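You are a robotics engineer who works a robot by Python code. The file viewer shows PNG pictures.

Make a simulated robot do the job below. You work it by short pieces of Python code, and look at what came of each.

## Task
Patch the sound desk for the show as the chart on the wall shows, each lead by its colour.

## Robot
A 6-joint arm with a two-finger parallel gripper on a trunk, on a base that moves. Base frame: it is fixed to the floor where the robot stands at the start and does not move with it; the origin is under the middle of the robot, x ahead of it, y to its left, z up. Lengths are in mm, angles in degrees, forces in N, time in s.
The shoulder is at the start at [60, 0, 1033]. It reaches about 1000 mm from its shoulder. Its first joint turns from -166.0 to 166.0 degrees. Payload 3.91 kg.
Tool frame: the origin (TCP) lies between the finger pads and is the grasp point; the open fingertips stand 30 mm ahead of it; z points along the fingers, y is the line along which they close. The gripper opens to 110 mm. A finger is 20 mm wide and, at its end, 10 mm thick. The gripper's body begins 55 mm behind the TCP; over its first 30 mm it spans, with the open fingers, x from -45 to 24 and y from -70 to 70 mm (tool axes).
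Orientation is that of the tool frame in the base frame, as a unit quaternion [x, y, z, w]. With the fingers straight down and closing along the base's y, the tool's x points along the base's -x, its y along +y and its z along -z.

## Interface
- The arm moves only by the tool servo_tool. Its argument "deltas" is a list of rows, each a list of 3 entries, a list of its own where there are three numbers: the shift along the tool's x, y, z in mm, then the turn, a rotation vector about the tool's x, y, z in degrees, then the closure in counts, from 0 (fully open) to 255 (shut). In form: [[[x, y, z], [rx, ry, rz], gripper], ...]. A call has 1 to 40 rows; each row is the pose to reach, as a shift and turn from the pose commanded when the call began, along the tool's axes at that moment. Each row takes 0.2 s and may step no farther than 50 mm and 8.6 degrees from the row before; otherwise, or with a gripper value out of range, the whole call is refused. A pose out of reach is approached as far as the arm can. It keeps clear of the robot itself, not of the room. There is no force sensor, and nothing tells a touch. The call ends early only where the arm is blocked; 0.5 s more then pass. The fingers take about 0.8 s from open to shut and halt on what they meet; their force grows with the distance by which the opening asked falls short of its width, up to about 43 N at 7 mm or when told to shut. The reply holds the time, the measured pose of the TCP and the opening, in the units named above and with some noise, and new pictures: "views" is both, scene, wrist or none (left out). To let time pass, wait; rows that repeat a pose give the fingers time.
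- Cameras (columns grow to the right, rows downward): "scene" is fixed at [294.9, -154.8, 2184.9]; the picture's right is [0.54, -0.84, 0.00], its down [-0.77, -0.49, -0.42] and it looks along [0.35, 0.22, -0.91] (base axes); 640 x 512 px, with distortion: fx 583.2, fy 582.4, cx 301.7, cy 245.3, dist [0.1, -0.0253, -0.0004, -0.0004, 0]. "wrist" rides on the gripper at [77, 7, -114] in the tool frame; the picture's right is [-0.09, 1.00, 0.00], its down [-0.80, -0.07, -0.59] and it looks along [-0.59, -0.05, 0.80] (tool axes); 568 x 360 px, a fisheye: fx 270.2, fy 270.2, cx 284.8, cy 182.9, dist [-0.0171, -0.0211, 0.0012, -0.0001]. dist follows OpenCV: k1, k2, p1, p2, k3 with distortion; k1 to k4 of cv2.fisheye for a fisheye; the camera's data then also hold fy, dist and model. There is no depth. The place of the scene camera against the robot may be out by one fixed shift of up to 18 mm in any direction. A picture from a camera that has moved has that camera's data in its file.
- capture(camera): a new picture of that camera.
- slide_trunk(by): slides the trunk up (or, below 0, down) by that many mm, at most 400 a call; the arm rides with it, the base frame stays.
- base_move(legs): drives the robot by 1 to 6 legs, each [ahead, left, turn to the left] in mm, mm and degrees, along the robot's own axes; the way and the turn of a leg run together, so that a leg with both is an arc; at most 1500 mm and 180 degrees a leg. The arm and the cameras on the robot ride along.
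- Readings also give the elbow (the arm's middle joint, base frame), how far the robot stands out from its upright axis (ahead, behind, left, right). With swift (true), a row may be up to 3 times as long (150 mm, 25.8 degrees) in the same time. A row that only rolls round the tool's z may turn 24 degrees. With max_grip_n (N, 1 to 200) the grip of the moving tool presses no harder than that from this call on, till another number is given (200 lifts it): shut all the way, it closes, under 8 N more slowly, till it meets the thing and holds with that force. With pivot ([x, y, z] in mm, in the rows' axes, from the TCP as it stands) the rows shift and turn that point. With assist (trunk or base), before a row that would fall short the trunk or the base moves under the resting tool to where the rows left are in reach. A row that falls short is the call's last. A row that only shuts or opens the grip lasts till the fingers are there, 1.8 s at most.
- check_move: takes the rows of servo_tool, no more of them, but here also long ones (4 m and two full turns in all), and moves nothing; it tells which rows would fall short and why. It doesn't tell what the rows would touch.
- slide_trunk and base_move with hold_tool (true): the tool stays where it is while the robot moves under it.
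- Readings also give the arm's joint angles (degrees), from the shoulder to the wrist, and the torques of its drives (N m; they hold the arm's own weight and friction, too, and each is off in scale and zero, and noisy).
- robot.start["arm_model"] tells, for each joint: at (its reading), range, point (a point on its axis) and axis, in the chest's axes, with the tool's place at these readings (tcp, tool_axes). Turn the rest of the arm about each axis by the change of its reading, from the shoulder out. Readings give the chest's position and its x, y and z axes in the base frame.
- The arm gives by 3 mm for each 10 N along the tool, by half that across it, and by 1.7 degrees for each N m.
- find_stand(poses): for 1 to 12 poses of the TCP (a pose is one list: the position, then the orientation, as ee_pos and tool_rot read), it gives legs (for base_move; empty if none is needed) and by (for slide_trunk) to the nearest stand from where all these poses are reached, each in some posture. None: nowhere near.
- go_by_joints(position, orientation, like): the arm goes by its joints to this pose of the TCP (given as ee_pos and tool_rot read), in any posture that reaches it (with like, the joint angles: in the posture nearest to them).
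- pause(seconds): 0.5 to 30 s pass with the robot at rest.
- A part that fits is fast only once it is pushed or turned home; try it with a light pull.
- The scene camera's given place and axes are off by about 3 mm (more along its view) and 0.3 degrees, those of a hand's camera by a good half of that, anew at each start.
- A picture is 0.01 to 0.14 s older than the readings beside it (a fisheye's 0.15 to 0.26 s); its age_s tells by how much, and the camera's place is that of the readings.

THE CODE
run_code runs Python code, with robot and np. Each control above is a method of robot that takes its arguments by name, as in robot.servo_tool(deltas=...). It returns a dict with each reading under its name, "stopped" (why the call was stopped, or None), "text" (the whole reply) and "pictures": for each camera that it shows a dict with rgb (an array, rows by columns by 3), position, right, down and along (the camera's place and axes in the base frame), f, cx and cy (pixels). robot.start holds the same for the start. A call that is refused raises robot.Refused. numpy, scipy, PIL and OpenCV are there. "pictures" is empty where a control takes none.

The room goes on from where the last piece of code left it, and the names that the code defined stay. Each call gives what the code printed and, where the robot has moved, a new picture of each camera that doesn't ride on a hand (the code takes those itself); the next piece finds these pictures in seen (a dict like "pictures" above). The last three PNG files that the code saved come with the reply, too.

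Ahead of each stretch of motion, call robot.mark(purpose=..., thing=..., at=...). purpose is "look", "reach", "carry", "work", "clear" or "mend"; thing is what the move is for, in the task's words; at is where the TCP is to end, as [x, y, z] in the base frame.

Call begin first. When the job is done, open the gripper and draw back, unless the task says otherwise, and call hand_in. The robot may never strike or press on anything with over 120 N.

Request:
begin()

```text
The code runs in /workdir/runs/start0.
t: 0.0
ee_pos: [90.0, 327.9, 1214.2]
tool_rot: [0.0, 1.0, 0.0, 0.0]
grip_width: 109.9
joint angles: [-96.2, 1.5, 0.0, 87.6, 0.0, 90.9, 96.2]
joint torques: [-0.2, -7.55, -0.2, -8.05, -1.03, 0.22, -0.06]
elbow: [65.1, -37.5, 1464.4]
trunk travel left (down, up): [-448.0, 92.0]
robot x, y, heading: [4.6, 0.9, -0.1]
stands out: [280.0, 280.0, 398.0, 280.0]
chest position: [-0.4, 1.6, 1032.7]
chest axes: [[1.0, 0.0, 0.0005], [0.0, 1.0, -0.0006], [-0.0005, 0.0006, 1.0]]
at 0 s; pictures: scene
```

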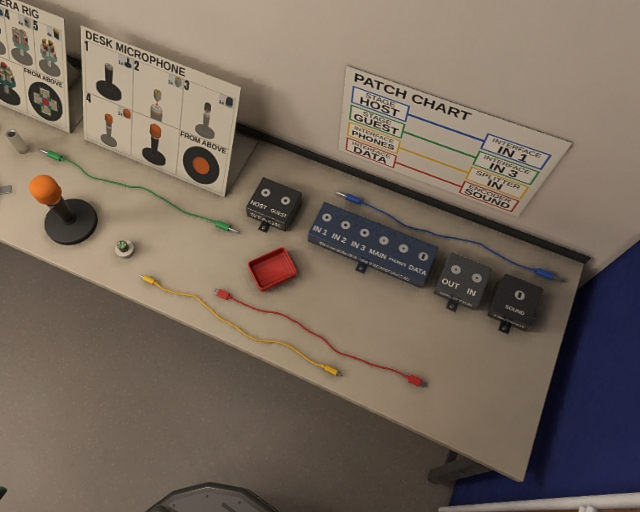

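```python
import cv2, json
from PIL import Image
s=robot.start
for k,v in s.items():
    if k!='pictures': print(k, v)
for k,p in s['pictures'].items():
    print(k,{a:(b if a!='rgb' else b.shape) for a,b in p.items()})
im=s['pictures']['scene']['rgb']
Image.fromarray(im).save('scene0.png')
def crop(im,x0,y0,x1,y1,k,name):
    c=cv2.resize(im[y0:y1,x0:x1],None,fx=k,fy=k,interpolation=cv2.INTER_CUBIC)
    Image.fromarray(c).save(name)
crop(im,330,50,590,230,5,'a.png')
crop(im,230,160,580,350,4,'b.png')
w=robot.capture(camera='wrist')
print({a:(b if a!='rgb' else b.shape) for a,b in w['pictures']['wrist'].items()})
Image.fromarray(w['pictures']['wrist']['rgb']).save('w.png')
```

```text
stopped None
text t: 0.0
ee_pos: [90.0, 327.9, 1214.2]
tool_rot: [0.0, 1.0, 0.0, 0.0]
grip_width: 109.9
joint angles: [-96.2, 1.5, 0.0, 87.6, 0.0, 90.9, 96.2]
joint torques: [-0.2, -7.55, -0.2, -8.05, -1.03, 0.22, -0.06]
elbow: [65.1, -37.5, 1464.4]
trunk travel left (down, up): [-448.0, 92.0]
robot x, y, heading: [4.6, 0.9, -0.1]
stands out: [280.0, 280.0, 398.0, 280.0]
chest position: [-0.4, 1.6, 1032.7]
chest axes: [[1.0, 0.0, 0.0005], [0.0, 1.0, -0.0006], [-0.0005, 0.0006, 1.0]]
t 0.0
ee_pos [90.0, 327.9, 1214.2]
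tool_rot [0.0, 1.0, 0.0, 0.0]
grip_width 109.9
joint angles [-96.2, 1.5, 0.0, 87.6, 0.0, 90.9, 96.2]
joint torques [-0.2, -7.55, -0.2, -8.05, -1.03, 0.22, -0.06]
elbow [65.1, -37.5, 1464.4]
trunk travel left (down, up) [-448.0, 92.0]
robot x, y, heading [4.6, 0.9, -0.1]
stands out [280.0, 280.0, 398.0, 280.0]
chest position [-0.4, 1.6, 1032.7]
chest axes [[1.0, 0.0, 0.0005], [0.0, 1.0, -0.0006], [-0.0005, 0.0006, 1.0]]
arm_model {'at': [-96.25, 1.48, 0.0, 87.62, 0.0, 90.9, 96.21], 'range': [[-164.0, 164.0], [-84.0, 118.0], [0.0, 0.0], [2.0, 152.0], [-164.0, 164.0], [-115.0, 115.0], [-172.0, 172.0]], 'point': [[60.4, -0.5, -179.9], [60.5, -0.7, 0.1], [60.2, 2.6, 129.0], [65.0, -39.6, 431.2], [52.3, 75.7, 383.1], [90.4, 326.1, 387.1], [90.4, 326.2, 317.1]], 'axis': [[-0.0005, 0.0006, -1.0], [-0.9941, -0.1088, 0.0004], [0.0, 0.0, 0.0], [-0.9941, -0.1088, 0.0004], [-0.1088, 0.9939, 0.0164], [-0.9941, -0.1088, 0.0003], [-0.0004, 0.0006, -1.0]], 'slides': [False, False, False, False, False, False, False], 'tcp': [90.3, 326.2, 182.1], 'tool_axes': [[-1.0, -0.0005, 0.0004], [-0.0005, 1.0, 0.0006], [-0.0004, 0.0006, -1.0]]}
scene {'position': array([ 294.9, -154.8, 2184.9]), 'right': array([ 0.5368, -0.8437,  0.    ]), 'down': array([-0.7661, -0.4874, -0.4189]), 'along': array([ 0.3535,  0.2249, -0.908 ]), 'f': 583.2, 'cx': 301.7, 'cy': 245.3, 'fy': 582.4, 'dist': array([ 0.1   , -0.0253, -0.0004, -0.0004,  0.    ]), 'model': 'radial', 'age_s': 0.071, 'rgb': (512, 640, 3)}
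wrist {'position': array([  11.1,  334.5, 1329.4]), 'right': array([0.0873, 0.9962, 0.001 ]), 'down': array([ 0.7999, -0.0707,  0.596 ]), 'along': array([ 0.5938, -0.0512, -0.8029]), 'f': 270.2, 'cx': 284.8, 'cy': 182.9, 'fy': 270.2, 'dist': array([-0.0171, -0.0211,  0.0012, -0.0001]), 'model': 'fisheye', 'age_s': 0.191, 'rgb': (360, 568, 3)}
{'position': array([  11.1,  334.5, 1329.4]), 'right': array([0.0873, 0.9962, 0.001 ]), 'down': array([ 0.7999, -0.0707,  0.596 ]), 'along': array([ 0.5938, -0.0512, -0.8029]), 'f': 270.2, 'cx': 284.8, 'cy': 182.9, 'fy': 270.2, 'dist': array([-0.0171, -0.0211,  0.0012, -0.0001]), 'model': 'fisheye', 'age_s': 0.191, 'rgb': (360, 568, 3)}
at 0 s; pictures: a.png, b.png, w.png
```

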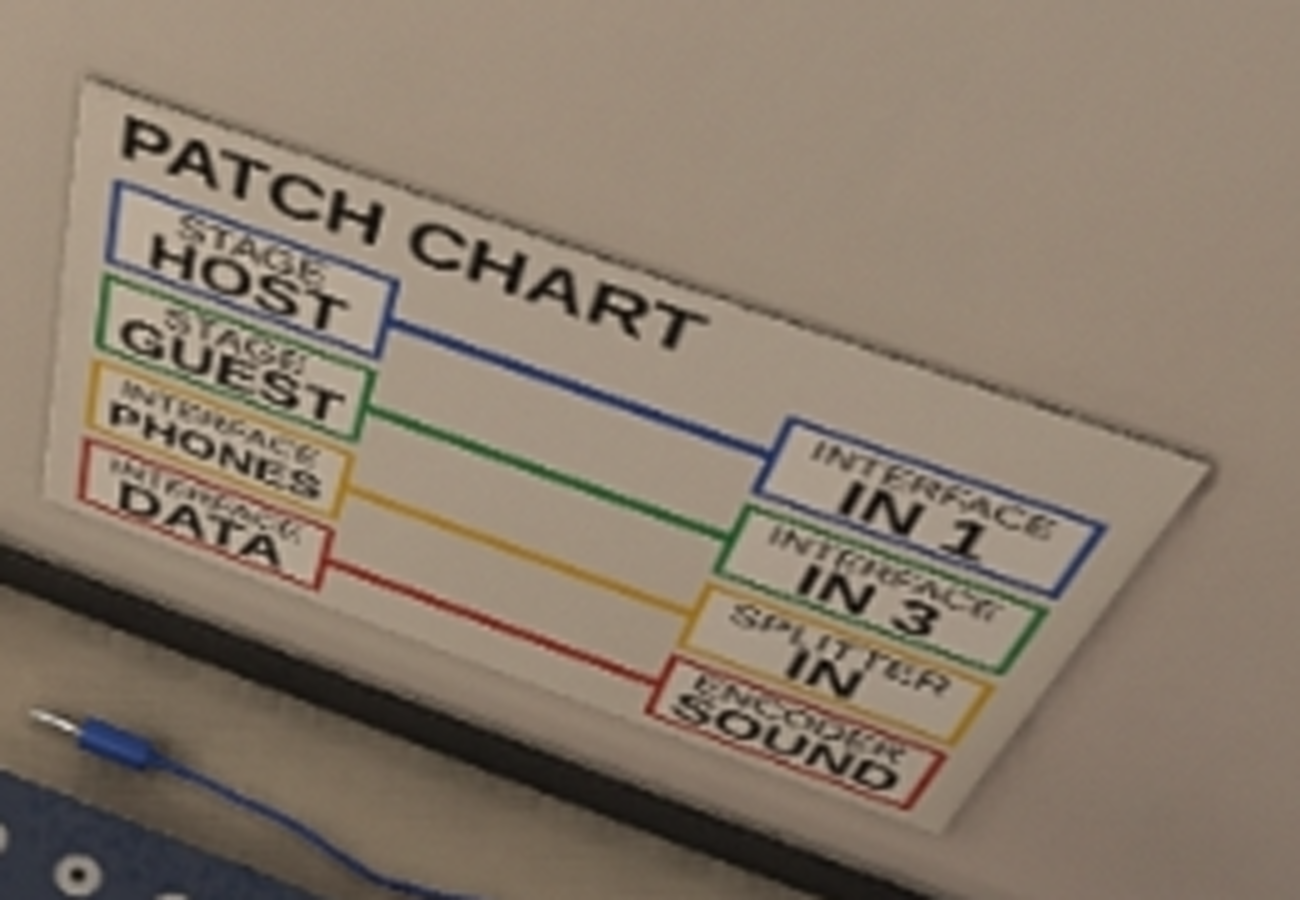

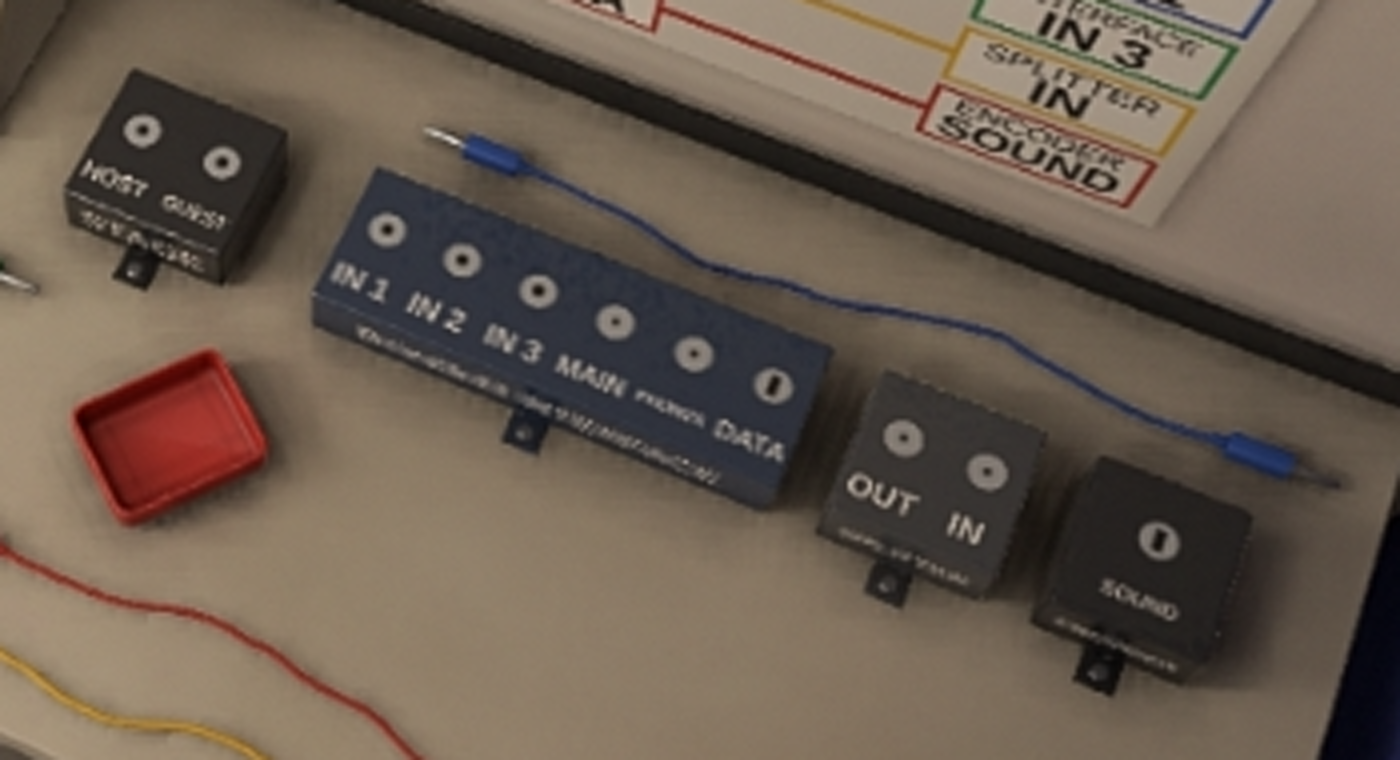

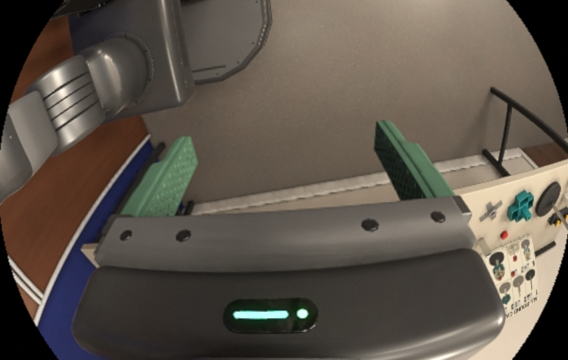

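```python
from scipy.spatial.transform import Rotation as Rot
def avgcap(cam,n=8):
    ims=[];
    for i in range(n):
        r=robot.capture(camera=cam); p=r['pictures'][cam]; ims.append(p['rgb'].astype(np.float32))
    p=dict(p); p['rgb']=np.clip(np.mean(ims,0),0,255).round().astype(np.uint8); p['ee']=np.array(r['ee_pos']) if 'ee_pos' in r else None
    return p,r
def Kof(p): return np.array([[p['f'],0,p['cx']],[0,p['fy'],p['cy']],[0,0,1.]])
def Rof(p): return np.array([p['right'],p['down'],p['along']]).T
def ray(p,u,v):
    pt=np.array([[[u,v]]],float)
    if p['model']=='fisheye': x=cv2.fisheye.undistortPoints(pt,Kof(p),np.array(p['dist'],float))[0,0]
    else: x=cv2.undistortPoints(pt,Kof(p),np.array(p['dist'],float))[0,0]
    d=Rof(p)@np.array([x[0],x[1],1.]); return d/np.linalg.norm(d)
def onz(p,u,v,z):
    d=ray(p,u,v); o=np.array(p['position'],float); return o+d*(z-o[2])/d[2]
def proj(p,P):
    P=np.atleast_2d(np.array(P,float)); c=(P-np.array(p['position']))@Rof(p)
    if p['model']=='fisheye':
        r=np.hypot(c[:,0],c[:,1]); th=np.arctan2(r,c[:,2]); k=p['dist']
        td=th*(1+k[0]*th**2+k[1]*th**4+k[2]*th**6+k[3]*th**8); s=td/np.maximum(r,1e-9)
        return np.stack([p['f']*c[:,0]*s+p['cx'],p['fy']*c[:,1]*s+p['cy']],1)
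    return cv2.projectPoints(c.reshape(-1,1,3),np.zeros(3),np.zeros(3),Kof(p),np.array(p['dist'],float))[0].reshape(-1,2)
def tri(obs):
    A=np.zeros((3,3));b=np.zeros(3)
    for p,u,v in obs:
        d=ray(p,u,v);M=np.eye(3)-np.outer(d,d);A+=M;b+=M@np.array(p['position'])
    X=np.linalg.solve(A,b); return X,[np.round(proj(p,X)[0]-[u,v],2) for p,u,v in obs]
np.set_printoptions(precision=2,suppress=True,linewidth=160)
S0,r=avgcap('scene',10); W0,r=avgcap('wrist',10)
print(r.keys(), r['text'])
def gcrop(im,x0,y0,x1,y1,k,name=None,step=10,gam=1.0):
    c=cv2.resize(im[y0:y1,x0:x1],None,fx=k,fy=k,interpolation=cv2.INTER_CUBIC)
    if gam!=1: c=(255*(c/255.)**gam).astype(np.uint8)
    c=np.ascontiguousarray(c)
    for x in range((x0//step+1)*step,x1,step):
        X=int((x-x0+.5)*k); cv2.line(c,(X,0),(X,8),(0,255,255),1); cv2.putText(c,str(x),(X-12,20),0,.38,(0,255,255),1)
    for y in range((y0//step+1)*step,y1,step):
        Y=int((y-y0+.5)*k); cv2.line(c,(0,Y),(8,Y),(0,255,255),1); cv2.putText(c,str(y),(10,Y+4),0,.38,(0,255,255),1)
    if name: Image.fromarray(c).save(name)
    return c
gcrop(S0['rgb'],0,0,640,512,2,'a.png',50,.8)
gcrop(W0['rgb'],420,120,568,330,6,'b.png',10)
gcrop(S0['rgb'],0,0,260,300,4,'c.png',20,.8)
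```

```text
dict_keys(['stopped', 'text', 'taken', 'pictures']) taken
at 0 s; pictures: a.png, b.png, c.png
```

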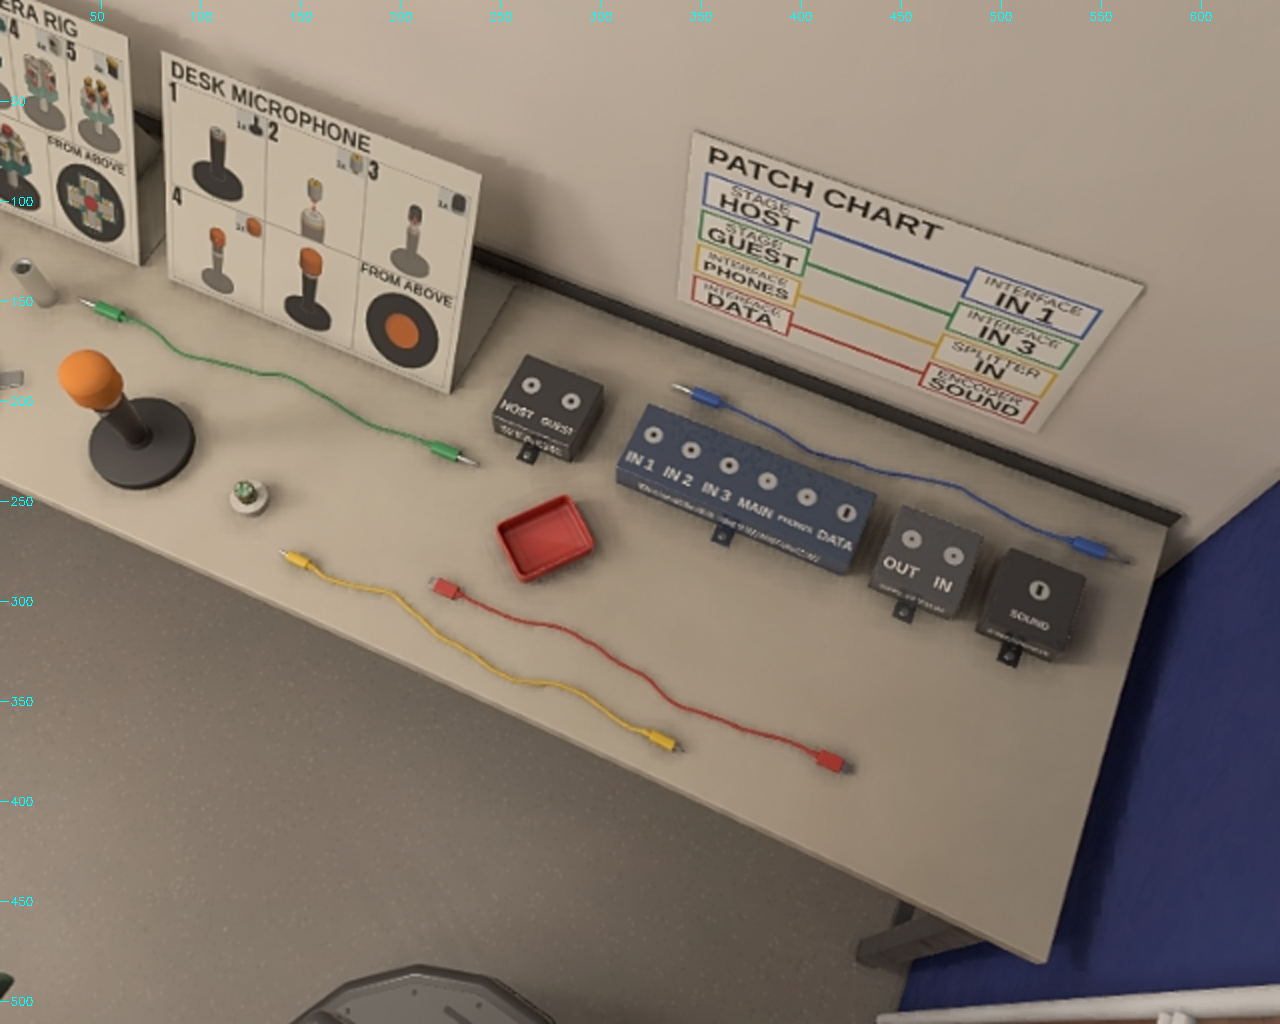

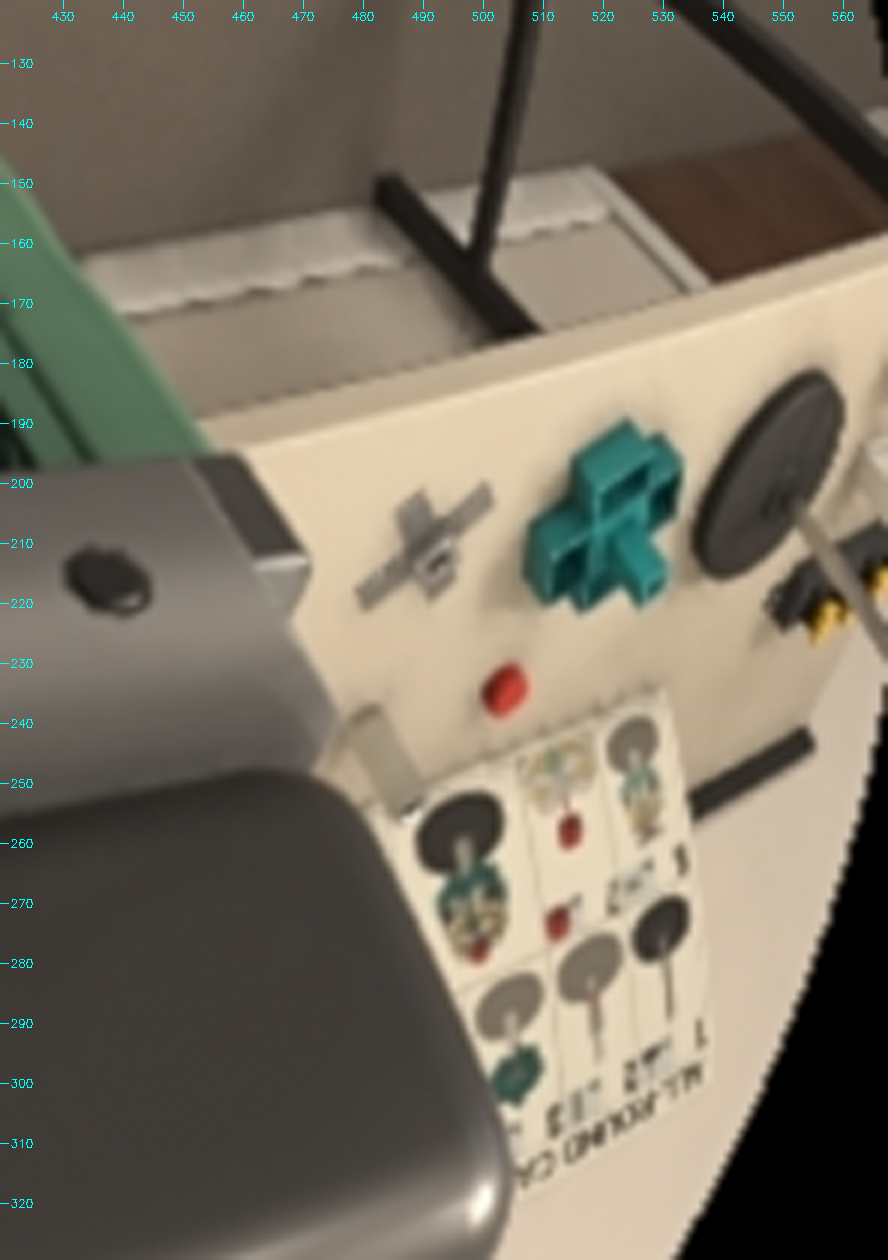

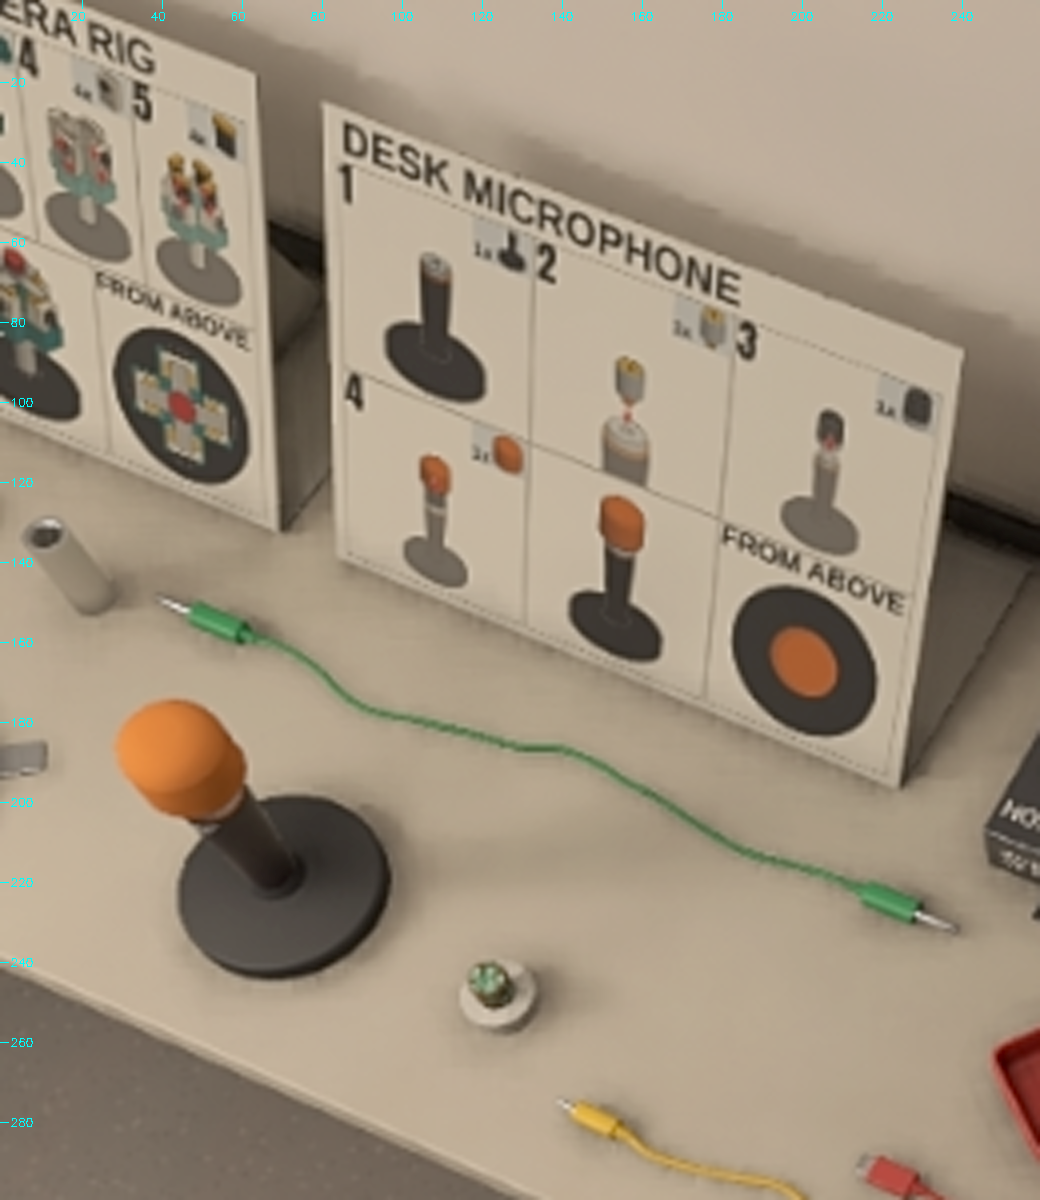

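```python
print(tri([(S0,11.3,132.5),(W0,487.5,254.5)]))
print(tri([(S0,23,148.5),(W0,480,240.5)]))
print(tri([(S0,11,188),(W0,479.5,219)]))
for z in (780,850,900):
    print(z)
    for n,(u,v) in dict(frontL=(0,238),frontR=(522,481),backR=(583,263),backL=(258,142),yl=(148,279),yr=(331,370),rl=(223,293),rr=(415,380),gl=(54,155),gr=(222,225),bl=(352,198),br=(545,273)).items():
        print(n,onz(S0,u,v,z))
```

```text
(array([653.29, 943.71, 933.19]), [array([-0.61, -0.26]), array([-0.36,  0.01])])
(array([649.95, 939.92, 870.74]), [array([-0.96, -0.42]), array([-0.59, -0.01])])
(array([546.66, 888.28, 863.04]), [array([-1.21, -0.49]), array([-0.8 , -0.01])])
780
frontL [437.64 867.23 780.  ]
frontR [ 620.8  -518.66  780.  ]
backR [1186.71 -442.35  780.  ]
backL [1050.91  475.18  780.  ]
yl [549.66 474.67 780.  ]
yr [600.66 -43.81 780.  ]
rl [620.92 290.48 780.  ]
rr [ 688.35 -224.02  780.  ]
gl [704.78 927.71 780.  ]
gr [777.56 406.42 780.  ]
bl [1037.3   153.42  780.  ]
br [1109.76 -373.56  780.  ]
850
frontL [430.53 816.3  850.  ]
frontR [ 604.56 -500.53  850.  ]
backR [1142.28 -428.02  850.  ]
backL [1013.24  443.79  850.  ]
yl [536.97 443.31 850.  ]
yr [585.42 -49.34 850.  ]
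rl [604.67 268.29 850.  ]
rr [ 668.75 -220.57  850.  ]
gl [684.35 873.77 850.  ]
gr [753.51 378.45 850.  ]
bl [1000.31  138.07  850.  ]
br [1069.16 -362.66  850.  ]
900
frontL [425.45 779.93 900.  ]
frontR [ 592.96 -487.58  900.  ]
backR [1110.54 -417.79  900.  ]
backL [986.33 421.37 900.  ]
yl [527.9  420.91 900.  ]
yr [574.54 -53.29 900.  ]
rl [593.07 252.44 900.  ]
rr [ 654.74 -218.11  900.  ]
gl [669.77 835.25 900.  ]
gr [736.33 358.48 900.  ]
bl [973.88 127.1  900.  ]
br [1040.16 -354.88  900.  ]
at 0 s; pictures: none, as the robot has not moved
```

```python
ZT=865.
def ortho(p,z,x0,x1,y0,y1,k=1.0,name=None,step=50,gam=.8):
    # picture: up = +x, right = -y
    xs=np.arange(x1,x0,-1/k); ys=np.arange(y1,y0,-1/k)
    X,Y=np.meshgrid(xs,ys,indexing='ij')
    uv=proj(p,np.stack([X.ravel(),Y.ravel(),np.full(X.size,z)],1)).reshape(X.shape+(2,)).astype(np.float32)
    c=cv2.remap(p['rgb'],uv[...,0],uv[...,1],cv2.INTER_CUBIC)
    c=np.ascontiguousarray((255*(c/255.)**gam).astype(np.uint8))
    for x in np.arange(np.ceil(x0/step)*step,x1,step):
        Yp=int(round((x1-x)*k)); cv2.line(c,(0,Yp),(8,Yp),(0,255,255),1); cv2.putText(c,'%d'%x,(10,Yp+4),0,.38,(0,255,255),1)
        for y in np.arange(np.ceil(y0/step)*step,y1,step):
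            cv2.circle(c,(int(round((y1-y)*k)),Yp),1,(0,255,255),-1)
    for y in np.arange(np.ceil(y0/step)*step,y1,step):
        Xp=int(round((y1-y)*k)); cv2.line(c,(Xp,0),(Xp,8),(0,255,255),1); cv2.putText(c,'%d'%y,(Xp-12,20),0,.38,(0,255,255),1)
    if name: Image.fromarray(c).save(name)
    return c
ortho(S0,ZT,380,1200,-560,1000,1.0,'a.png',100)
gcrop(S0['rgb'],235,165,445,295,7,'b.png',10,.7)
gcrop(S0['rgb'],420,240,580,345,8,'c.png',10,.7)
```

```text
at 0 s; pictures: a.png, b.png, c.png
```

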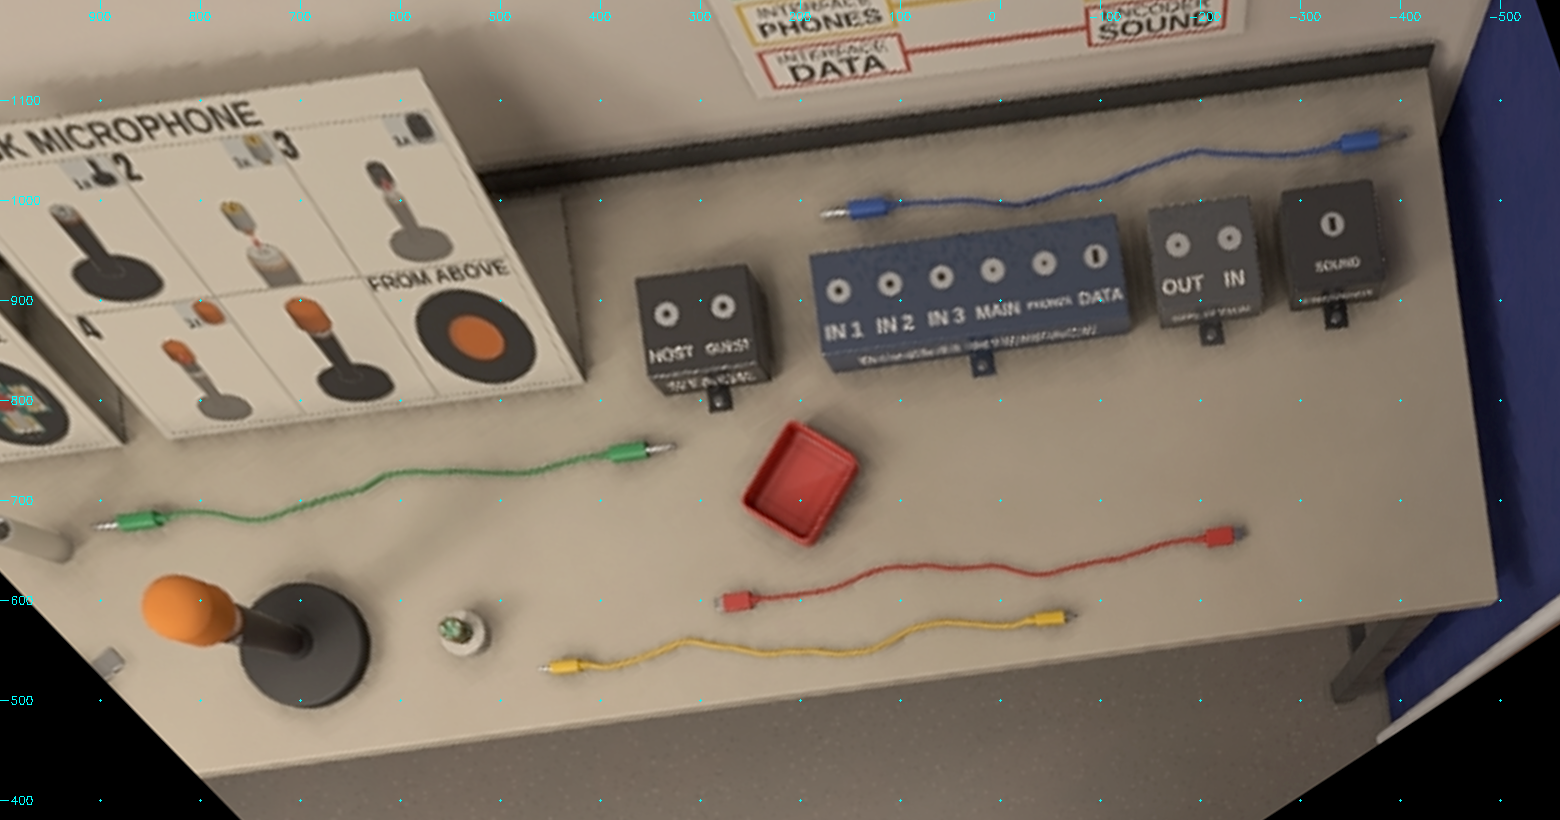

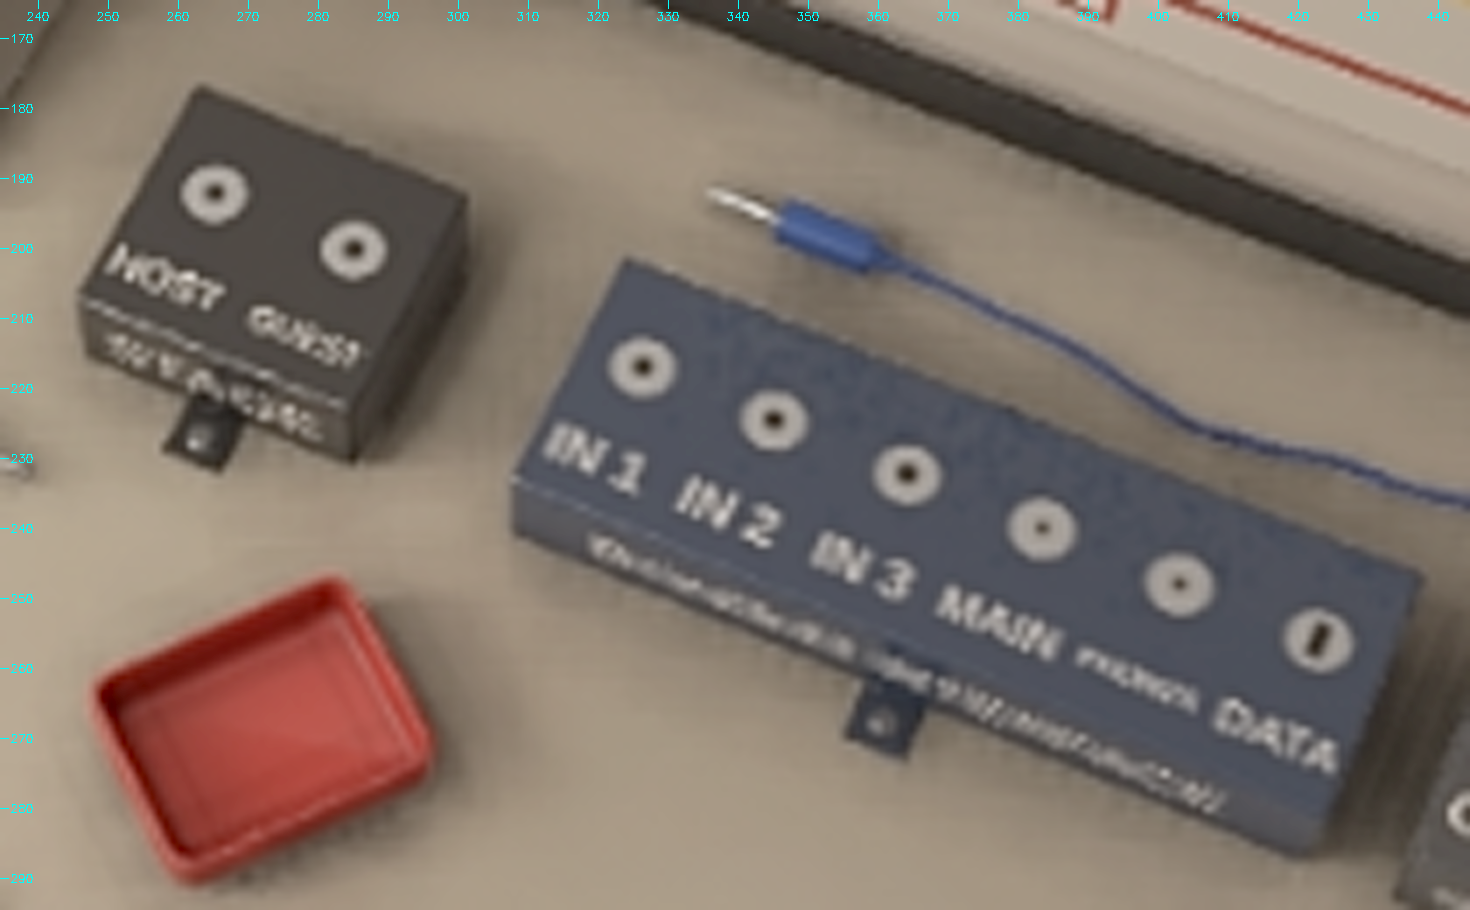

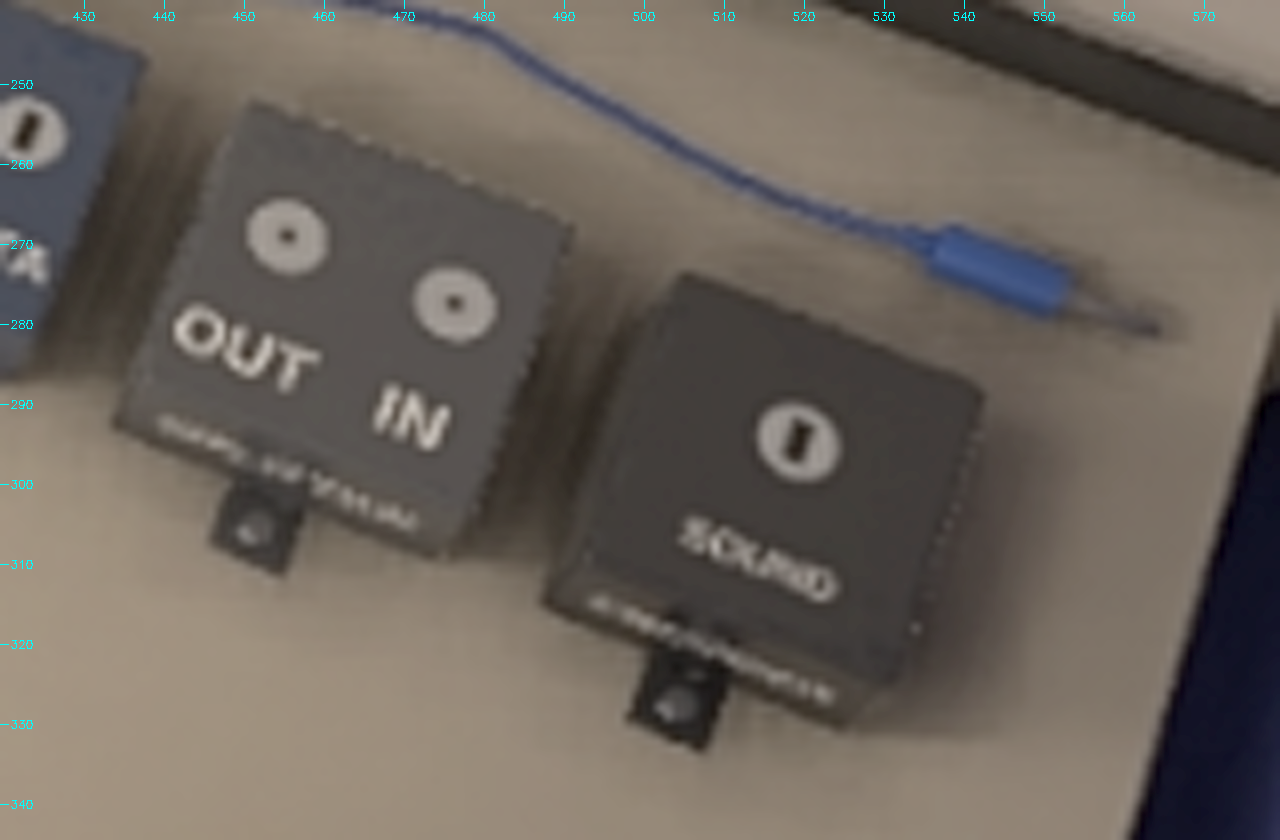

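```python
yaw=np.radians(7.5); U=np.array([np.cos(yaw),np.sin(yaw),0]); V=np.array([-np.sin(yaw),np.cos(yaw),0]); Z=np.array([0,0,1.])
TB=np.array([U,V,Z]).T
def T(P): return np.array(P)@TB      # base -> table axes
def B(*p): return TB@np.array(p if len(p)==3 else p[0],float)
def hgt(p,bot,top,z=ZT):
    b=onz(p,*bot,z); zs=np.arange(z,z+400,.5); e=[np.linalg.norm(proj(p,[b[0],b[1],q])[0]-top) for q in zs]; return T(b),zs[np.argmin(e)]-z,min(e)
print('box',hgt(S0,(307.7,240.7),(307.7,233.2)),hgt(S0,(285,230.5),(284.7,222.8)),hgt(S0,(421.5,287),(425,280)),hgt(S0,(525.5,330.5),(531.5,324.5)))
print('upstand',hgt(S0,(583,263.5),(591,258.5)))
print('mic',hgt(S0,(70,219),(43,183)), 'tube',hgt(S0,(23,148.5),(11.3,132.5)),'cactus',hgt(S0,(125,249.5),(121.5,245)))
print('sign',T(onz(S0,225,196,ZT)),T(onz(S0,258,142,ZT)),T(onz(S0,84,139,ZT)),hgt(S0,(225,196),(240,87)))
socks=dict(HOST=(265.2,192),GUEST=(285,200),IN1=(326.4,216.8),IN2=(345,224.4),IN3=(364,232),MAIN=(383.3,239.8),PHONES=(402.9,247.8),DATA=(422.7,255.8),OUT=(455.3,269),IN=(476.3,277.3),SOUND=(519.2,294.6))
for n,uv in socks.items(): print(n,T(onz(S0,*uv,ZT+46)))
for n,uv in dict(frontL=(0,238),frontR=(522,481),backR=(583,263),backL=(258,142)).items(): print(n,T(onz(S0,*uv,ZT)))
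print('blue wall foot',T(onz(S0,455,481,0)),T(onz(S0,449,505,0)))
for z in (700,900,1100,1300): print('corner',z,T(onz(S0,610,260,z)),T(onz(S0,639,236,z)),'rail',T(onz(S0,440,509,z)),T(onz(S0,639,494,z)))
for n,uv in dict(bl_tip=(335.5,192),bl_f=(346,196),bl_r=(359.5,201),br_tip=(564.5,280.6),br_f=(552,276.3),br_r=(537,270.7)).items(): print(n,T(onz(S0,*uv,ZT+8)))
# hand
R0=Rot.from_quat(s['tool_rot']).as_matrix(); P0=np.array(s['ee_pos'])
print('cam in tool',R0.T@(W0['position']-P0), R0.T@Rof(W0))
def onx(p,u,v,x,R=R0,P=P0):
    d=R.T@ray(p,u,v); o=R.T@(p['position']-P); return o+d*(x-o[0])/d[0]
for n,uv in dict(railL=(108,217),railR=(460,196),bodyL=(85,275),bodyR=(478,250),bodyL2=(73,330),bodyR2=(505,320),tipL=(190,137),tipR=(376,122)).items(): print(n,[onx(W0,*uv,x) for x in (10,24,35)])
gcrop(W0['rgb'],0,0,568,360,2,'a.png',20,.7)
```

```text
box (array([842.15,  56.83, 865.  ]), np.float64(42.5), np.float64(0.17252620496569002)) (array([843.84, 120.63, 865.  ]), np.float64(42.5), np.float64(0.14568582656331253)) (array([ 845.61, -242.51,  865.  ]), np.float64(45.5), np.float64(0.14941076840131332)) (array([ 845.62, -493.35,  865.  ]), np.float64(41.5), np.float64(0.8118910323782889))
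upstand (array([1066.3 , -569.48,  865.  ]), np.float64(37.0), np.float64(1.548377248337634))
mic (array([645.04, 622.12, 865.  ]), np.float64(170.5), np.float64(1.378432813720974)) tube (array([769.31, 848.63, 865.  ]), np.float64(68.5), np.float64(0.5931949815494736)) cactus (array([630.32, 454.58, 865.  ]), np.float64(27.5), np.float64(0.41815604243163973))
sign [868.05 304.29 865.  ] [1053.62  302.13  865.  ] [862.72 724.88 865.  ] (array([868.05, 304.29, 865.  ]), np.float64(392.5), np.float64(40.50822940037568))
HOST [900.07 201.33 911.  ]
GUEST [900.4  146.44 911.  ]
IN1 [900.81  33.67 911.  ]
IN2 [900.82 -16.05 911.  ]
IN3 [901.21 -66.01 911.  ]
MAIN [ 901.38 -116.12  911.  ]
PHONES [ 901.34 -166.32  911.  ]
DATA [ 901.46 -216.17  911.  ]
OUT [ 901.55 -296.47  911.  ]
IN [ 902.06 -346.85  911.  ]
SOUND [ 902.2  -447.12  911.  ]
frontL [530.46 742.51 865.  ]
frontR [ 531.11 -570.85  865.  ]
backR [1067.6  -569.17  865.  ]
backL [1053.62  302.13  865.  ]
blue wall foot [ 601.87 -616.56    0.  ] [ 522.96 -621.02    0.  ]
corner 700 [1205.62 -677.9   700.  ] [1309.6  -730.67  700.  ] rail [ 425.98 -467.78  700.  ] [ 652.52 -857.71  700.  ]
corner 900 [1079.89 -612.45  900.  ] [1169.87 -658.11  900.  ] rail [ 405.27 -430.63  900.  ] [ 601.29 -768.04  900.  ]
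corner 1100 [ 954.17 -547.   1100.  ] [1030.14 -585.56 1100.  ] rail [ 384.55 -393.48 1100.  ] [ 550.07 -678.37 1100.  ]
corner 1300 [ 828.44 -481.55 1300.  ] [ 890.41 -513.   1300.  ] rail [ 363.83 -356.33 1300.  ] [ 498.84 -588.7  1300.  ]
bl_tip [995.48  48.45 873.  ]
bl_f [996.   19.2 873. ]
bl_r [997.03 -17.95 873.  ]
br_tip [ 999.94 -539.5   873.  ]
br_f [ 998.49 -510.69  873.  ]
br_r [ 997.83 -475.41  873.  ]
cam in tool [  78.9    6.6 -115.2] [[-0.09 -0.8  -0.59]
 [ 1.   -0.07 -0.05]
 [-0.   -0.6   0.8 ]]
railL [array([ 10.  , -83.37, -39.15]), array([ 24.  , -65.09, -54.61]), array([ 35.  , -50.73, -66.75])]
railR [array([ 10.  ,  75.97, -40.38]), array([ 24.  ,  61.88, -55.59]), array([ 35.  ,  50.8 , -67.53])]
bodyL [array([ 10.  , -78.28, -73.45]), array([ 24.  , -61.03, -81.93]), array([ 35.  , -47.48, -88.6 ])]
bodyR [array([ 10.  ,  68.89, -69.76]), array([ 24.  ,  56.23, -78.99]), array([ 35.  ,  46.29, -86.25])]
bodyL2 [array([ 10.  , -72.79, -98.49]), array([  24.  ,  -56.66, -101.89]), array([  35.  ,  -43.98, -104.55])]
bodyR2 [array([ 10.  ,  67.22, -99.28]), array([  24.  ,   54.91, -102.52]), array([  35.  ,   45.23, -105.06])]
tipL [array([ 10.  , -60.72,  34.96]), array([ 24.  , -47.04,   4.45]), array([ 35.  , -36.29, -19.52])]
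tipR [array([10.  , 57.96, 35.05]), array([24.  , 47.52,  4.52]), array([ 35.  ,  39.32, -19.47])]
at 0 s; pictures: a.png
```

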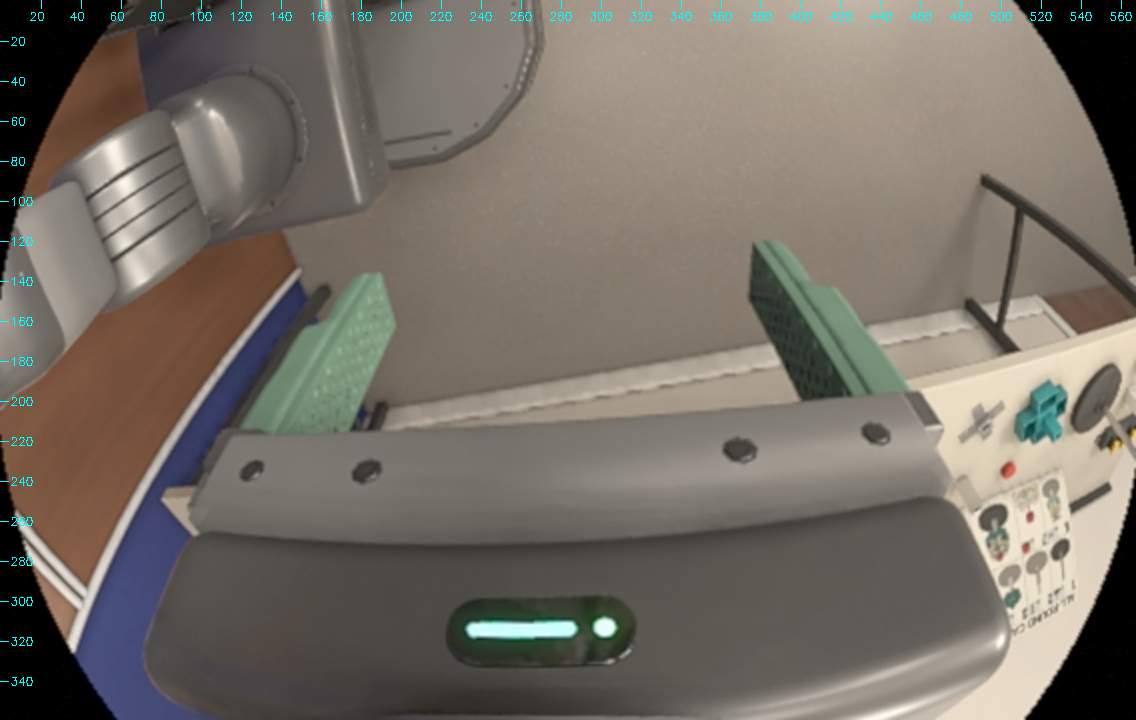

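```python
AM=s['arm_model']; JI=[0,1,3,4,5,6]
q_at=np.array(AM['at']); AX=np.array(AM['axis']); PT=np.array(AM['point']); RNG=np.array(AM['range'])
def fk(q,allp=False):
    R=np.eye(3); t=np.zeros(3); pts=[]; axs=[]
    for i in JI:
        a=AX[i]/np.linalg.norm(AX[i]); pts.append(R@PT[i]+t); axs.append(R@a)
        Ri=Rot.from_rotvec(a*np.radians(q[i]-q_at[i])).as_matrix(); t=t+R@(PT[i]-Ri@PT[i]); R=R@Ri
    p=R@np.array(AM['tcp'])+t; Rt=R@np.array(AM['tool_axes']).T
    return (p,Rt,np.array(pts),np.array(axs)) if allp else (p,Rt)
def ik(p,R,q0,it=60):
    q=np.array(q0,float)
    for k in range(it):
        pc,Rc,pts,axs=fk(q,True); e=np.r_[p-pc,200*Rot.from_matrix(R@Rc.T).as_rotvec()]
        if np.linalg.norm(e)<.05: break
        J=np.array([np.r_[np.cross(a,pc-o),200*a] for a,o in zip(axs,pts)]).T
        d=np.linalg.solve(J.T@J+25*np.eye(6),J.T@e); d*=min(1,.3/np.abs(d).max()); q[JI]+=np.degrees(d)
    return q,np.linalg.norm(e)
def chest_of(u,v,head,z): return B(u,v,z),Rot.from_euler('z',head,degrees=True).as_matrix()
def ikw(P,R,ch,q0): return ik(ch[1].T@(P-ch[0]),ch[1].T@R,q0)
def hdir(az): return np.cos(np.radians(az))*U+np.sin(np.radians(az))*V     # azimuth in table axes
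def R_grasp(az,a,roll=0):
    d=hdir(az); a=np.radians(a); z=d*np.sin(a)-Z*np.cos(a); x=d*np.cos(a)+Z*np.sin(a)
    return Rot.from_rotvec(d*np.radians(roll)).as_matrix()@np.array([x,np.cross(z,x),z]).T
def R_ins(az,a):
    d=hdir(az); a=np.radians(a); z=d*np.cos(a)-Z*np.sin(a); x=-d*np.sin(a)-Z*np.cos(a)
    return np.array([x,np.cross(z,x),z]).T
def slerp(R1,R2,t): return Rot.from_rotvec(t*Rot.from_matrix(R2@R1.T).as_rotvec()).as_matrix()@R1
A=42
def gp(u,v,az): return (B(u,v,896)-hdir(az)*12,R_grasp(az,A))
def ip(v,az=0): return (B(901,v,945)-hdir(az)*22,R_ins(az,A))
seq=[('bl',gp(996,0,90)),('HOST',ip(201)),('br',gp(995,-230,-90)),('IN1',ip(34)),('gr',gp(790,275,-90)),('IN3',ip(-66)),('gl',gp(810,340,90)),('GUEST',ip(146)),
     ('rr',gp(630,-305,-90)),('SOUND',ip(-447,-90)),('rl',gp(700,-50,90)),('DATA',ip(-216,90)),('yr',gp(575,-125,-90)),('IN',ip(-347)),('yl',gp(650,0,90)),('PH',ip(-166))]
def runseq(ch,seq,q0):
    q=np.array(q0,float); prev=None
    for n,(P,R) in seq:
        m6=999;m5=0;m7=0
        if prev is not None:
            for t in np.linspace(0,1,9)[1:]:
                q,e=ikw(prev[0]+(P-prev[0])*t+Z*100*np.sin(np.pi*t),slerp(prev[1],R,t),ch,q); m6=min(m6,abs(q[5])); m5=max(m5,abs(q[4])); m7=max(m7,abs(q[6]))
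        q,e=ikw(P,R,ch,q); prev=(P,R)
        print('  %-6s'%n,q[JI].round(0),'e %.1f'%e,'min6 %.0f max5 %.0f max7 %.0f'%(m6,m5,m7),'elbow',T(ch[1]@fk(q,True)[2][2]+ch[0]).round(0))
for st in [(200,0,7.5,1033),(200,0,7.5,880),(200,0,7.5,800)]:
    print(st); runseq(chest_of(*st),seq,[0,30,0,60,0,60,0])
```

```text
(200, 0, 7.5, 1033)
  bl     [ 8. 76. 22. 42. 89. 79.] e 0.0 min6 999 max5 0 max7 0 elbow [ 661.  -55. 1188.]
  HOST   [ -20.   47.   95. -119.   17.  134.] e 0.0 min6 17 max5 119 max7 134 elbow [ 525.   94. 1362.]
  br     [  3.  76.  36. -45.  72. -77.] e 0.0 min6 16 max5 55 max7 77 elbow [ 665.  -19. 1186.]
  IN1    [   2.   42.   89.  147.    0. -148.] e 7.6 min6 0 max5 147 max7 148 elbow [ 513.  -11. 1385.]
  gr     [ -34.   66.   45.  146.  -95. -231.] e 0.0 min6 12 max5 178 max7 231 elbow [ 567.  207. 1257.]
  IN3    [   0.   43.   94.  360.   -5. -360.] e 0.0 min6 5 max5 360 max7 360 elbow [ 519.   -1. 1380.]
  gl     [ -23.   55.   66.  411.   52. -277.] e 0.0 min6 9 max5 411 max7 323 elbow [ 558.  127. 1320.]
  GUEST  [ -12.   45.   97.  223.   13. -214.] e 0.0 min6 13 max5 397 max7 293 elbow [ 526.   55. 1371.]
  rr     [  22.   43.  116.  272.   38. -392.] e 0.0 min6 8 max5 343 max7 405 elbow [ 500. -100. 1380.]
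  SOUND  [  20.   67.   51.  304.   57. -260.] e 0.0 min6 40 max5 304 max7 384 elbow [ 613. -129. 1248.]
  rl     [  19.   47.   86.  403.   69. -312.] e 0.0 min6 59 max5 403 max7 312 elbow [ 526.  -90. 1363.]
  DATA   [  28.   73.   21.  403.  107. -473.] e 0.0 min6 76 max5 403 max7 473 elbow [ 612. -185. 1206.]
  yr     [  -9.   39.  129.  291.   45. -376.] e 0.0 min6 43 max5 393 max7 476 elbow [ 489.   34. 1399.]
  IN     [  33.   52.   66.  413.   30. -432.] e 0.0 min6 30 max5 413 max7 432 elbow [ 519. -166. 1338.]
  yl     [  15.   42.   97.  406.   63. -315.] e 0.0 min6 32 max5 406 max7 400 elbow [ 505.  -65. 1384.]
  PH     [  15.   44.   82.  418.   14. -427.] e 0.0 min6 14 max5 418 max7 427 elbow [ 513.  -71. 1377.]
(200, 0, 7.5, 880)
  bl     [  8.  68.  14.  43. 101.  90.] e 0.0 min6 999 max5 0 max7 0 elbow [ 636.  -52. 1089.]
  HOST   [-27.  34.  88. -56.  24.  73.] e 0.0 min6 24 max5 56 max7 80 elbow [ 435.   90. 1266.]
  br     [  2.  68.  28. -42.  84. -88.] e 0.0 min6 37 max5 42 max7 88 elbow [ 639.  -17. 1088.]
  IN1    [-11.  29.  93. -37.  13.  43.] e 0.0 min6 13 max5 37 max7 79 elbow [ 422.   29. 1281.]
  gr     [-44.  57.  48. -30. 105. -46.] e 0.0 min6 33 max5 30 max7 46 elbow [ 502.  228. 1157.]
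  IN3    [ 0. 29. 87. -0. 17.  0.] e 0.0 min6 17 max5 27 max7 39 elbow [ 423.   -1. 1281.]
  gl     [-24.  43.  62.  43.  63.  98.] e 0.0 min6 33 max5 43 max7 98 elbow [ 494.  102. 1230.]
  GUEST  [-22.  31.  91. -55.  20.  68.] e 0.0 min6 20 max5 55 max7 95 elbow [ 429.   67. 1273.]
  rr     [ 18.  25. 109. -58.  49. -67.] e 0.0 min6 33 max5 58 max7 68 elbow [ 388.  -42. 1292.]
  SOUND  [ 19.  58.  42. -49.  69.  85.] e 0.0 min6 53 max5 52 max7 85 elbow [ 581. -114. 1147.]
  rl     [18. 32. 81. 40. 85. 62.] e 0.0 min6 75 max5 40 max7 78 elbow [ 434.  -58. 1272.]
  DATA   [ 28.  67.  10.  49. 120. -99.] e 0.0 min6 91 max5 49 max7 99 elbow [ 592. -177. 1096.]
  yr     [-13.  15. 121. -46.  65. -49.] e 0.0 min6 65 max5 46 max7 108 elbow [ 322.   13. 1308.]
  IN     [ 31.  41.  61.  36.  41. -51.] e 0.0 min6 41 max5 38 max7 61 elbow [ 467. -127. 1239.]
  yl     [14. 25. 92. 41. 79. 62.] e 0.0 min6 48 max5 41 max7 62 elbow [ 390.  -33. 1292.]
  PH     [ 13.  31.  79.  23.  25. -29.] e 0.0 min6 25 max5 33 max7 59 elbow [ 434.  -39. 1275.]
(200, 0, 7.5, 800)
  bl     [  8.  68.   2.  45. 110.  99.] e 0.0 min6 999 max5 0 max7 0 elbow [ 635.  -53. 1010.]
  HOST   [-29.  29.  79. -40.  35.  55.] e 0.0 min6 35 max5 40 max7 88 elbow [ 405.   79. 1200.]
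  br     [  2.  68.  15. -42.  94. -97.] e 0.0 min6 49 max5 42 max7 97 elbow [ 639.  -17. 1008.]
  IN1    [-12.  24.  83. -20.  27.  26.] e 0.0 min6 27 max5 34 max7 87 elbow [ 385.   25. 1214.]
  gr     [-43.  54.  41. -32. 113. -52.] e 0.0 min6 45 max5 32 max7 52 elbow [ 492.  218. 1093.]
  IN3    [-0. 24. 80. -0. 29.  0.] e 0.0 min6 29 max5 28 max7 44 elbow [ 388.   -1. 1214.]
  gl     [-24.  38.  56.  40.  71. 105.] e 0.0 min6 45 max5 40 max7 105 elbow [ 469.   92. 1168.]
  GUEST  [-24.  27.  82. -35.  31.  48.] e 0.0 min6 31 max5 35 max7 101 elbow [ 396.   59. 1207.]
  rr     [ 17.  18. 101. -49.  58. -80.] e 0.0 min6 45 max5 49 max7 80 elbow [ 341.  -25. 1225.]
  SOUND  [ 19.  57.  31. -46.  77.  76.] e 0.0 min6 62 max5 46 max7 76 elbow [ 576. -111. 1075.]
  rl     [18. 26. 75. 40. 94. 69.] e 0.0 min6 86 max5 40 max7 76 elbow [ 397.  -46. 1208.]
  DATA   [ 29.  69.  -7.  57. 129. -85.] e 0.0 min6 100 max5 57 max7 85 elbow [ 596. -184. 1003.]
  yr     [-13.   7. 113. -42.  76. -60.] e 0.0 min6 76 max5 42 max7 104 elbow [ 263.   -0. 1233.]
  IN     [ 31.  37.  54.  30.  49. -43.] e 0.0 min6 49 max5 35 max7 66 elbow [ 449. -114. 1173.]
  yl     [14. 18. 86. 40. 89. 70.] e 0.0 min6 58 max5 40 max7 70 elbow [ 344.  -22. 1224.]
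  PH     [ 12.  26.  73.  16.  34. -22.] e 0.0 min6 34 max5 33 max7 65 elbow [ 403.  -32. 1207.]
at 0 s; pictures: none, as the robot has not moved
```

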